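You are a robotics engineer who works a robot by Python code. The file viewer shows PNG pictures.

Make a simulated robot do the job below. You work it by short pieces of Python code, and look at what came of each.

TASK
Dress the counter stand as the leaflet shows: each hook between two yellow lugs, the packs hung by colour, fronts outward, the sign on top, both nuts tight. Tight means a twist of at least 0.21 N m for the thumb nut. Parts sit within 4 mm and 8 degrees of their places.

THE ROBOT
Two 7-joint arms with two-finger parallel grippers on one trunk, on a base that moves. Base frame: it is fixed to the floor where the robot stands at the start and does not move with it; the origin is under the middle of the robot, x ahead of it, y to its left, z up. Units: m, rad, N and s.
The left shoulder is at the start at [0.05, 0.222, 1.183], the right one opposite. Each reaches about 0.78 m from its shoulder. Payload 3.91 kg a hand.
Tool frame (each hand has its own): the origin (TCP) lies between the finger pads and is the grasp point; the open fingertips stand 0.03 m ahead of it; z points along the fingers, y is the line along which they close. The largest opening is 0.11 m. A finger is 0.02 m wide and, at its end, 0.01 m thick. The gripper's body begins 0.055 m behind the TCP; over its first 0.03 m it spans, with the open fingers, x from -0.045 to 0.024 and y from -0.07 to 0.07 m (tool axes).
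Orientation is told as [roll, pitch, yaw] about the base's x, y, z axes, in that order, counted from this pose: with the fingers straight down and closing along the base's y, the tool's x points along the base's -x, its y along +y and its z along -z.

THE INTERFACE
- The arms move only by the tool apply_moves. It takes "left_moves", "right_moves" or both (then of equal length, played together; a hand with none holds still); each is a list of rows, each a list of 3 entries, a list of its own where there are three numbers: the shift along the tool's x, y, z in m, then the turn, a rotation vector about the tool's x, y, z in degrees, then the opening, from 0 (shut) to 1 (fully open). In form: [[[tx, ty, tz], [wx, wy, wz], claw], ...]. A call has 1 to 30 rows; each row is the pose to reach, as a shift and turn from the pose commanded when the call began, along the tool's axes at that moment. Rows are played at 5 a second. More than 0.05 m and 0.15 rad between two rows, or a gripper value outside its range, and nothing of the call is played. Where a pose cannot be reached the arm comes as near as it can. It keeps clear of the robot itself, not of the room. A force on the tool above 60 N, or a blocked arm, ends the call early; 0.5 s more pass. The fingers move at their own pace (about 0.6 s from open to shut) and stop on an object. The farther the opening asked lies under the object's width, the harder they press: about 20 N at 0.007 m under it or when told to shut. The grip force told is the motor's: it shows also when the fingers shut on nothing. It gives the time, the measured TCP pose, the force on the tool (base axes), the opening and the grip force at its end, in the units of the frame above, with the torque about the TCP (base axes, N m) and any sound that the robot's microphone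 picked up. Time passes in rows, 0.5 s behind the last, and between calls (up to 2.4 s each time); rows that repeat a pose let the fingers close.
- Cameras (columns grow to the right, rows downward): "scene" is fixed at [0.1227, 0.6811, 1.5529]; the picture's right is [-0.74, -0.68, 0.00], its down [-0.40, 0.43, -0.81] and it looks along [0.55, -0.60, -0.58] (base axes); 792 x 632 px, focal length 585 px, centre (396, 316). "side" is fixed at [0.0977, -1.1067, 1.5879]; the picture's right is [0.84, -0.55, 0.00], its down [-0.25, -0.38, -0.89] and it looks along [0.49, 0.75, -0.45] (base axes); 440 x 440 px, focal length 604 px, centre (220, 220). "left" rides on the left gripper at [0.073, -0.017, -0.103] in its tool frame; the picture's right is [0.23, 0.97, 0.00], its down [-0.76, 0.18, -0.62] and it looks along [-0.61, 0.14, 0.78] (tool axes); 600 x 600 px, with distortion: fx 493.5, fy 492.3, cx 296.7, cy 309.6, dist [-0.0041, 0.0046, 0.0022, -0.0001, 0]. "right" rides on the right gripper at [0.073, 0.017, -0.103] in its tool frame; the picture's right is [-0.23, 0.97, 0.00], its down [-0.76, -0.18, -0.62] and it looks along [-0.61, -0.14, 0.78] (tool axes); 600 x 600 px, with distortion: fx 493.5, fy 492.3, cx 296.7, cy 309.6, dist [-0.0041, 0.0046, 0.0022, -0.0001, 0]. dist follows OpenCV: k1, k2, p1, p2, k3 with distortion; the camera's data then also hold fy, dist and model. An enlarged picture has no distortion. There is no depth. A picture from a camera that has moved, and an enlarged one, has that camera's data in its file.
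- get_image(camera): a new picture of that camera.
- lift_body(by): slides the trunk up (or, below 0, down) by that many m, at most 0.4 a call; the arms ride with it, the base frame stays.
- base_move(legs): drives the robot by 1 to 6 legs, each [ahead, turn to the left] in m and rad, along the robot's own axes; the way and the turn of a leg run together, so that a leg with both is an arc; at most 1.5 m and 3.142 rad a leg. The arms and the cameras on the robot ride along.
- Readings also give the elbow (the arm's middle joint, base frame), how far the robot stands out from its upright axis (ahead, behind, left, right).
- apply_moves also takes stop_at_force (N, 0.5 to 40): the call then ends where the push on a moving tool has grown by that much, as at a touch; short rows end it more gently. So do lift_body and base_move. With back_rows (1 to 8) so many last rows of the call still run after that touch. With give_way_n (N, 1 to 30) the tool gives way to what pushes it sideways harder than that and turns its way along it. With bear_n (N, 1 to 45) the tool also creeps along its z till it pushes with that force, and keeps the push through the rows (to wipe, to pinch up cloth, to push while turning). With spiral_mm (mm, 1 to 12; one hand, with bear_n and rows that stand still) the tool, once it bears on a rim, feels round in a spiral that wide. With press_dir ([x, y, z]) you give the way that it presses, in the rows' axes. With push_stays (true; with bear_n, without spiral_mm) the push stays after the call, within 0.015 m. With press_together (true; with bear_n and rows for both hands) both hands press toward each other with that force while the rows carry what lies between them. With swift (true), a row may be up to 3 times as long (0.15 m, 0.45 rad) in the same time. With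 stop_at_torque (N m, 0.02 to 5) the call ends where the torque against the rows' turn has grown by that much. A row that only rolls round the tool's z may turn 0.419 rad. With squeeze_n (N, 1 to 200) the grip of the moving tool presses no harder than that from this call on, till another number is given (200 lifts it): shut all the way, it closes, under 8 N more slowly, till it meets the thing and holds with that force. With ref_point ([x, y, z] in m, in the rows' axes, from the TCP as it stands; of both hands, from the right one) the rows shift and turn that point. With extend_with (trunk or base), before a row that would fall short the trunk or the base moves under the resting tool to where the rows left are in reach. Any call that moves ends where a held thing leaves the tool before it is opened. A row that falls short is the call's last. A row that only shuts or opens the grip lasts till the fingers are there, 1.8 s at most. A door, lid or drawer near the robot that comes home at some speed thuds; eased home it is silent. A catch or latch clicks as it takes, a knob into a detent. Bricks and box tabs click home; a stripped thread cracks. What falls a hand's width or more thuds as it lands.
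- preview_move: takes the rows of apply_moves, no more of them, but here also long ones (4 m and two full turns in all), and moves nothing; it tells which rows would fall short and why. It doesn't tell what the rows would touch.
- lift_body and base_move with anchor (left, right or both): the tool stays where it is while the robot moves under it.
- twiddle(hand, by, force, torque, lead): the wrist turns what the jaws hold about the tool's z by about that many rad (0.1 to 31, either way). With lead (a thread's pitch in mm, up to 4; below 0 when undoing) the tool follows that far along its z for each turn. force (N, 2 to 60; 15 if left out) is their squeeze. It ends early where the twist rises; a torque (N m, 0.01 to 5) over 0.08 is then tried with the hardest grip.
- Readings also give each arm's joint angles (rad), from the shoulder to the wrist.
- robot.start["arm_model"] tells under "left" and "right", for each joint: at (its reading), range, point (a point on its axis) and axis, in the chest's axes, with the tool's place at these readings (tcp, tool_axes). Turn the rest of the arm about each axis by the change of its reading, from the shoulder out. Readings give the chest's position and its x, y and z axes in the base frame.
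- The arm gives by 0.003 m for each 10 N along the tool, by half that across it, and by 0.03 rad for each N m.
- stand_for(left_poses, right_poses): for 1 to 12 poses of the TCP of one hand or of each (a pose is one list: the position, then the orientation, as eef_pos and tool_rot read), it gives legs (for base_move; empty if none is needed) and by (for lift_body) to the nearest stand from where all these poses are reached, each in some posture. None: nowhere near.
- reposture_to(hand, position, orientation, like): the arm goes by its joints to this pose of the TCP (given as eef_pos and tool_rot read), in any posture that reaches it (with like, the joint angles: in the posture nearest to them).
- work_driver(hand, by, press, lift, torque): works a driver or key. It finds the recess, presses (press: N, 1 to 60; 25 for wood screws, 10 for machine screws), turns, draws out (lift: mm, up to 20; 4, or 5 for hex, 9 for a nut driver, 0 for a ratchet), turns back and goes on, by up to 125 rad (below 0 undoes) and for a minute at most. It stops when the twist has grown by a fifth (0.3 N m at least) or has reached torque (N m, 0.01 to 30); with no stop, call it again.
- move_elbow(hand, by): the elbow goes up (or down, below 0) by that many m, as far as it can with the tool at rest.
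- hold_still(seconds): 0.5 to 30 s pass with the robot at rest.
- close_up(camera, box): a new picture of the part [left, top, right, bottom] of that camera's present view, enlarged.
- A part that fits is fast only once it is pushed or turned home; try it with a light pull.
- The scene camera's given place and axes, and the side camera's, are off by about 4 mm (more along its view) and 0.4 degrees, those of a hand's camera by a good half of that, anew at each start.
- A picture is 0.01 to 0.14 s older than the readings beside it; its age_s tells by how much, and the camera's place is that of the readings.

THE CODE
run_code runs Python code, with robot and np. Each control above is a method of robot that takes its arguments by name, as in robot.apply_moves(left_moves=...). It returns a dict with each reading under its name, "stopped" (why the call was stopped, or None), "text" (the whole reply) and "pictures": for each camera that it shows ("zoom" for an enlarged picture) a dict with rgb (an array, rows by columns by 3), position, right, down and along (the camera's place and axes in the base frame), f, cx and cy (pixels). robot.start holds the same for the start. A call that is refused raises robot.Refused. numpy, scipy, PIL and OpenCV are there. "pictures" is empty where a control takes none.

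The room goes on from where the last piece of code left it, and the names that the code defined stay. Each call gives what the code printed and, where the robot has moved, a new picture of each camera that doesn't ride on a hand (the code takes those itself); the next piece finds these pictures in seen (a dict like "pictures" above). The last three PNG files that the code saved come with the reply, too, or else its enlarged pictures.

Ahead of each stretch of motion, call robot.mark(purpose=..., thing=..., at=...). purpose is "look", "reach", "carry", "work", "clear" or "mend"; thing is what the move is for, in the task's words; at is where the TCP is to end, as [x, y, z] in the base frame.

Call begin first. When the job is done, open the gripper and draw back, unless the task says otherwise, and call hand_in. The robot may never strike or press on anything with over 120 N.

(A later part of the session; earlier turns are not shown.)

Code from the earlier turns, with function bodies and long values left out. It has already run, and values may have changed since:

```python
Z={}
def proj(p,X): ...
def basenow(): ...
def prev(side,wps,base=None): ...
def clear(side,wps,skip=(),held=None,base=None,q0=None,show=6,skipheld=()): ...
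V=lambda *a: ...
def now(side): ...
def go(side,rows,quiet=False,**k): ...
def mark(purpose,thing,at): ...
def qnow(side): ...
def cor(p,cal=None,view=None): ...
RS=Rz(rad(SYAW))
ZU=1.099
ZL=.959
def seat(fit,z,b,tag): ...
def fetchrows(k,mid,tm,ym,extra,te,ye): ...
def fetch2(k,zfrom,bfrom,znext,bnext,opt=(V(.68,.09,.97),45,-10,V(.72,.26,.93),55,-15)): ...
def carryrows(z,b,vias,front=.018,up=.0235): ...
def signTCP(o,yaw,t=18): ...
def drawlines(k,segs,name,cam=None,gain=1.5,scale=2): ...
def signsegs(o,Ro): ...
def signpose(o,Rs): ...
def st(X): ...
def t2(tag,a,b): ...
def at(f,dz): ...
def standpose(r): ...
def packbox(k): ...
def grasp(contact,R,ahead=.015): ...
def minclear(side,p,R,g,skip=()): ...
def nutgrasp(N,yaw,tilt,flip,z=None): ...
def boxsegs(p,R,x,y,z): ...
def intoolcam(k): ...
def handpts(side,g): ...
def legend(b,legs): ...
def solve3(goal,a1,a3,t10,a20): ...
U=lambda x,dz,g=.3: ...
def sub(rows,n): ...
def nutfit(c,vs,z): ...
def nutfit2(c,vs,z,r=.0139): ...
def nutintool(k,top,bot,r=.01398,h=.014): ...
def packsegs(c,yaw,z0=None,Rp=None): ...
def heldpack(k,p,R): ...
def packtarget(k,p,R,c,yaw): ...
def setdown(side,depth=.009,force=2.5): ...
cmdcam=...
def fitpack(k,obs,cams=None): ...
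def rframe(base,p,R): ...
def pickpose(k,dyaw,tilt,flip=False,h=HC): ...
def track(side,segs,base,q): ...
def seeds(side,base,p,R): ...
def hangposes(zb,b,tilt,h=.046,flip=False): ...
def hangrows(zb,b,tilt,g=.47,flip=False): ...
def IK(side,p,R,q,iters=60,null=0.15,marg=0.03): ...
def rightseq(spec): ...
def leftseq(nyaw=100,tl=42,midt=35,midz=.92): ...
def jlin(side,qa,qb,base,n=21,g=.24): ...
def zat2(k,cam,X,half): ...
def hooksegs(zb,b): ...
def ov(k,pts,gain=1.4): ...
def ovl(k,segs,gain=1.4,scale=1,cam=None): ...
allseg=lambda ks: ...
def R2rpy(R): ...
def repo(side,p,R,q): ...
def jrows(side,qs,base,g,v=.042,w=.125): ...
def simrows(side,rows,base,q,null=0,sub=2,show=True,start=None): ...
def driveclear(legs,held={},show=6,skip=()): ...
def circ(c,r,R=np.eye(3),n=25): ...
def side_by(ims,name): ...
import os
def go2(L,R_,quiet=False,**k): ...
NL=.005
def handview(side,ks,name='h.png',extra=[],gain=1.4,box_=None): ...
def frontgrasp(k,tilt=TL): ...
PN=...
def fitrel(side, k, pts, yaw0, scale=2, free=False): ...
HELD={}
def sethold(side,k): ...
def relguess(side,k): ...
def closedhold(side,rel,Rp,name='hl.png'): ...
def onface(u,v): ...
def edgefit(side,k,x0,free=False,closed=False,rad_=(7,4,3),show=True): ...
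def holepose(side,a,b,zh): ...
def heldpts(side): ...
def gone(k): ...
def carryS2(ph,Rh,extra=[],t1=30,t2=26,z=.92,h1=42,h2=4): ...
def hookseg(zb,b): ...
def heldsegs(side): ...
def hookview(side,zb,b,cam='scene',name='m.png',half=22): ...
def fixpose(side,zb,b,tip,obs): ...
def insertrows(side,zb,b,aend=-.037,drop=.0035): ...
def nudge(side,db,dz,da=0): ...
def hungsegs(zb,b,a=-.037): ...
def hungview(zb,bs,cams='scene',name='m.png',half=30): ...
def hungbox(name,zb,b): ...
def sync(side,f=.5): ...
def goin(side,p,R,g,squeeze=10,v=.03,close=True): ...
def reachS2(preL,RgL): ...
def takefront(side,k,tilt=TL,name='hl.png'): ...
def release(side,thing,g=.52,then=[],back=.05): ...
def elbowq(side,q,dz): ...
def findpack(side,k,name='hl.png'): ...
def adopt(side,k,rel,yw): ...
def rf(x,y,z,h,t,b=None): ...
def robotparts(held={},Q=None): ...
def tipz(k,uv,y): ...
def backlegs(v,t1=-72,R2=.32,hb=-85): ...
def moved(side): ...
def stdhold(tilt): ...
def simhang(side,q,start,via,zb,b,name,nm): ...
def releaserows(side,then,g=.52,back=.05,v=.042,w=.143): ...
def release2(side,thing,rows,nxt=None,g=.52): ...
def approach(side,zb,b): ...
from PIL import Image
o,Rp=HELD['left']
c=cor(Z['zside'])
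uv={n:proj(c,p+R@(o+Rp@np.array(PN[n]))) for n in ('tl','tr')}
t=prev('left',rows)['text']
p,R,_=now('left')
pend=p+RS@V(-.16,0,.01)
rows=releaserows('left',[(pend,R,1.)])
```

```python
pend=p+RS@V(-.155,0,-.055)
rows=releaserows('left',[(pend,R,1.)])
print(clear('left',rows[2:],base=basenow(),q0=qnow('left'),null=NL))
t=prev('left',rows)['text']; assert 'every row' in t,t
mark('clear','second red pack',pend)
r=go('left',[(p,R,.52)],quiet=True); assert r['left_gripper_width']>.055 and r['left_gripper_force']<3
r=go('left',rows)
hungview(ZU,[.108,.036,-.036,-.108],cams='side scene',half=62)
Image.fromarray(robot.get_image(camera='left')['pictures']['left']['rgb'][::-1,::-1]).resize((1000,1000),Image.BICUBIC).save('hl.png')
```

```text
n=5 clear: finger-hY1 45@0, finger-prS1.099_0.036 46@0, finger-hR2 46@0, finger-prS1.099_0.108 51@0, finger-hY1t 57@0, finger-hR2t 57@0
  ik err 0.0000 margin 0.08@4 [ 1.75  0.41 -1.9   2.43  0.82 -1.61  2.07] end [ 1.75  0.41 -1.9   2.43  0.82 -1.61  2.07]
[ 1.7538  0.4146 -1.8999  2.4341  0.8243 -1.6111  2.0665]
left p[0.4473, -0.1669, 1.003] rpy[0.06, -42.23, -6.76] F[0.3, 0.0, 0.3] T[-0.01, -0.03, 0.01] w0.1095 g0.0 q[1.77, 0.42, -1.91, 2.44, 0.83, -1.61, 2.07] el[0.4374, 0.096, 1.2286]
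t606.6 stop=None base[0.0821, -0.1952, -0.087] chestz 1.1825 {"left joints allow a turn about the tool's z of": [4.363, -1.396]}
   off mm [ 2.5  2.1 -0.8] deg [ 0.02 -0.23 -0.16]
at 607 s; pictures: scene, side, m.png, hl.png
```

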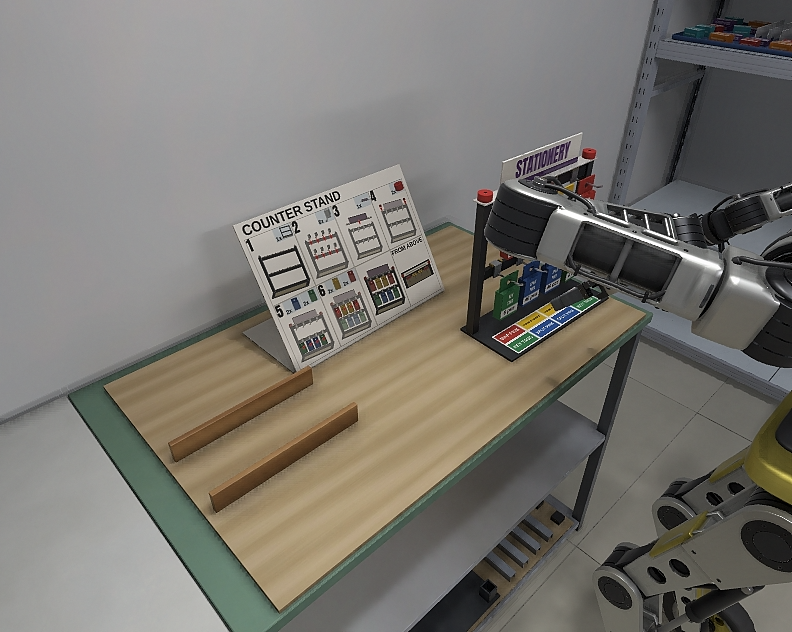

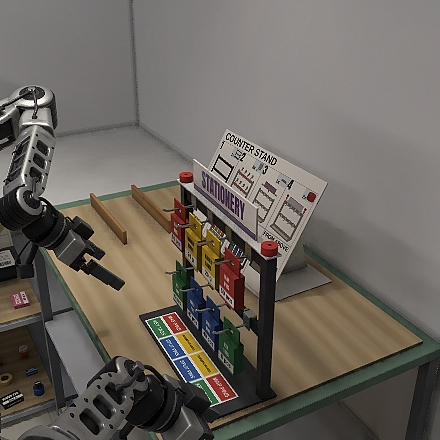

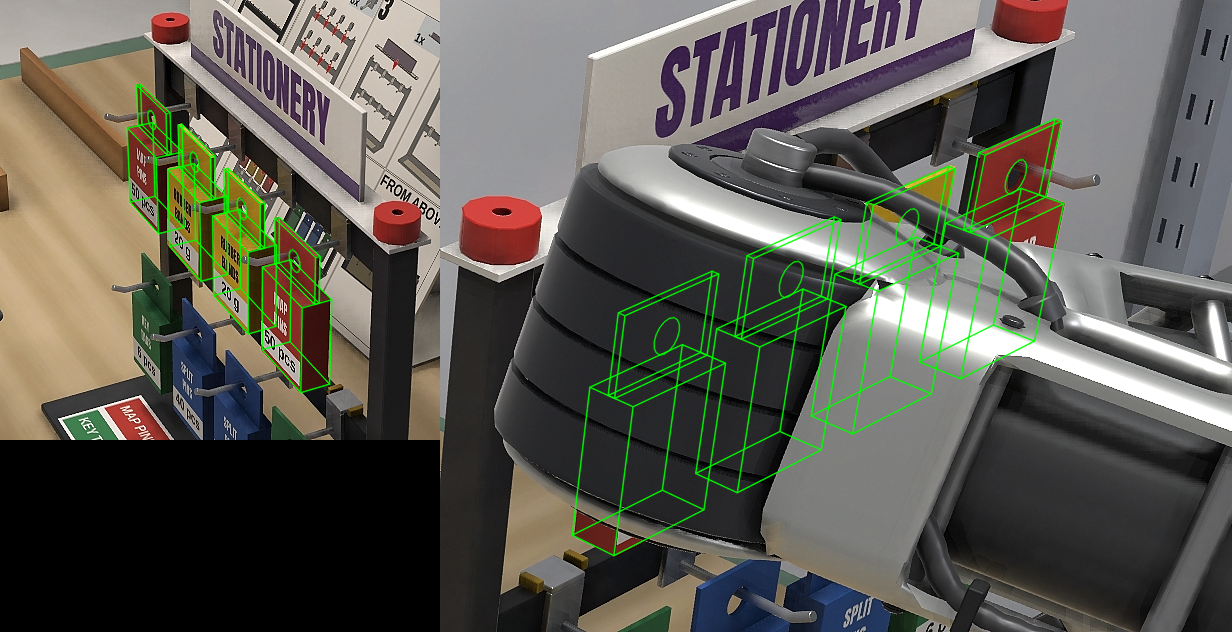

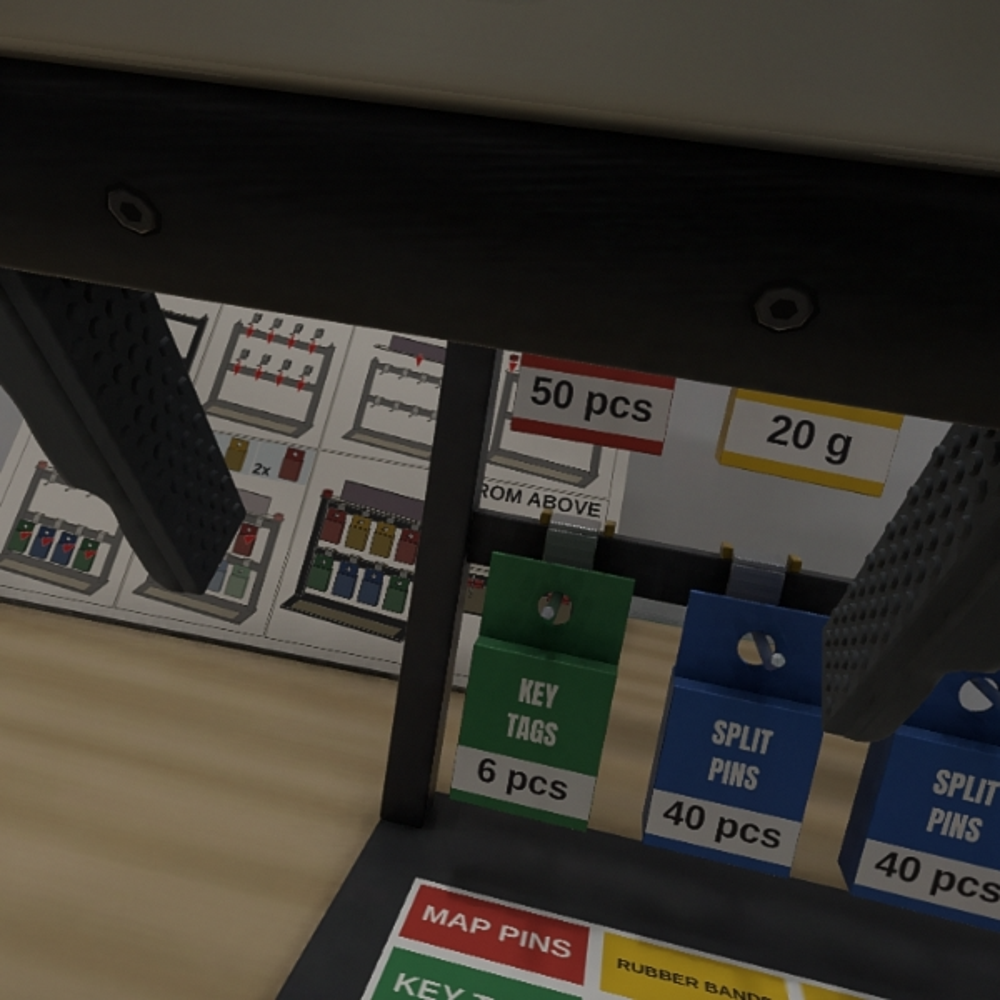

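```python
hungview(ZU,[.108],cams='side scene',half=30); os.rename('m.png','a1.png')
hungview(ZL,[.108,.036,-.036,-.108],cams='side scene',half=60); os.rename('m.png','a2.png')
a=robot.close_up(camera='scene',box=[355,245,445,317])['pictures']['zoom']['rgb']
b_=robot.close_up(camera='side',box=[150,160,300,310])['pictures']['zoom']['rgb']
A=Image.fromarray(a);B=Image.fromarray(b_).resize((632,632),Image.BICUBIC)
W=Image.new('RGB',(A.width+B.width,max(A.height,B.height)));W.paste(A,(0,0));W.paste(B,(A.width,0));W.save('a3.png')
Image.open('a1.png').save('b1.png');Image.open('a2.png').save('b2.png');Image.open('a3.png').save('b3.png')
```

```text
at 607 s; pictures: b1.png, b2.png, b3.png
```

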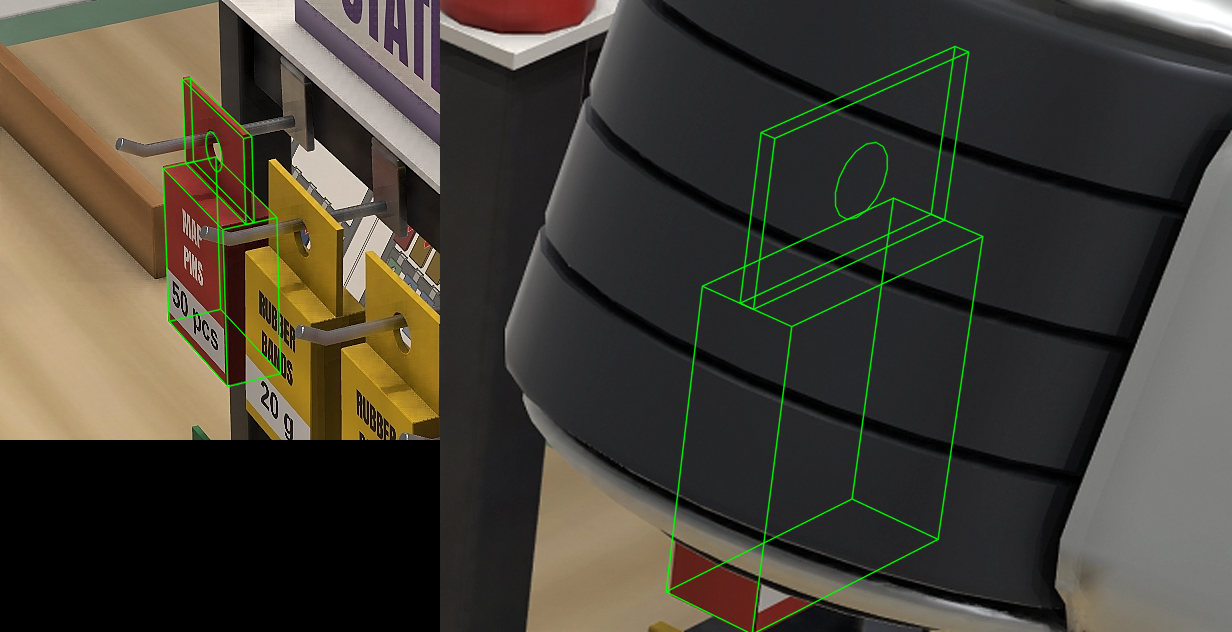

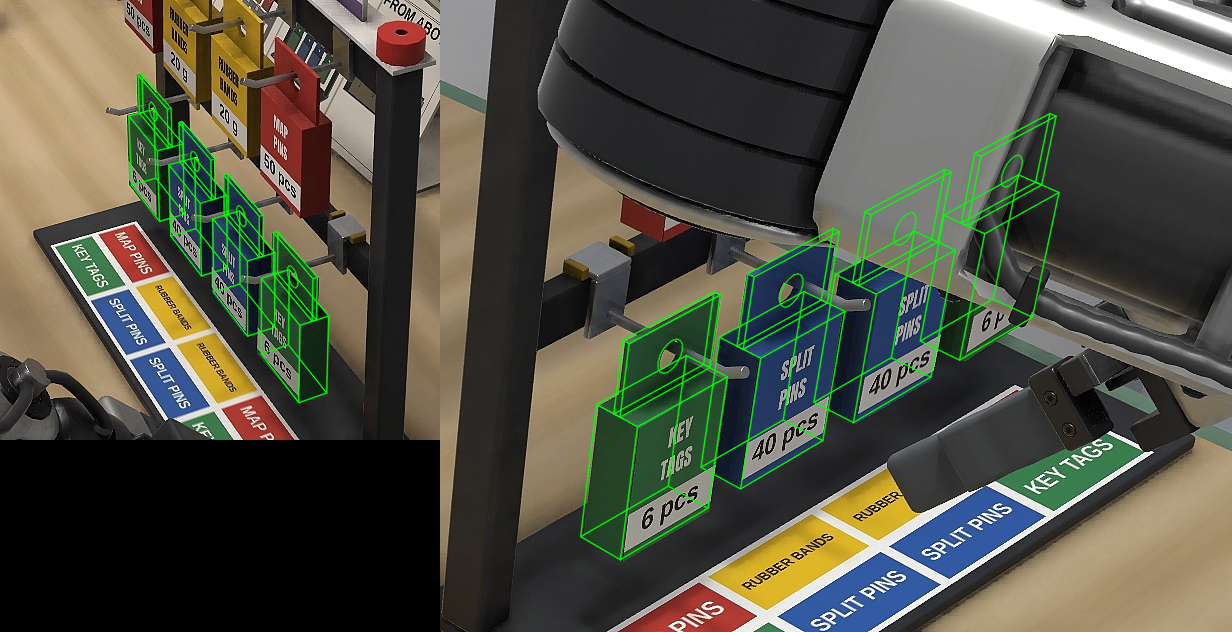

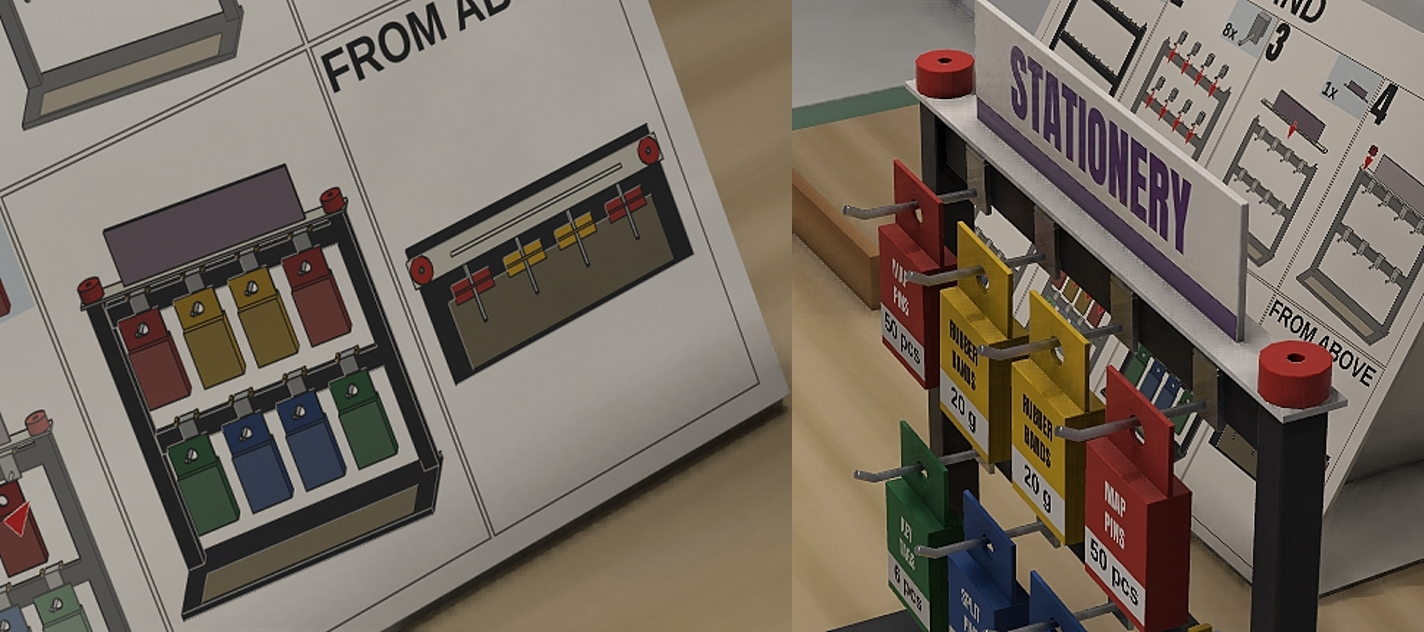

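Request:
hand_in()

```text
Handed in.
```

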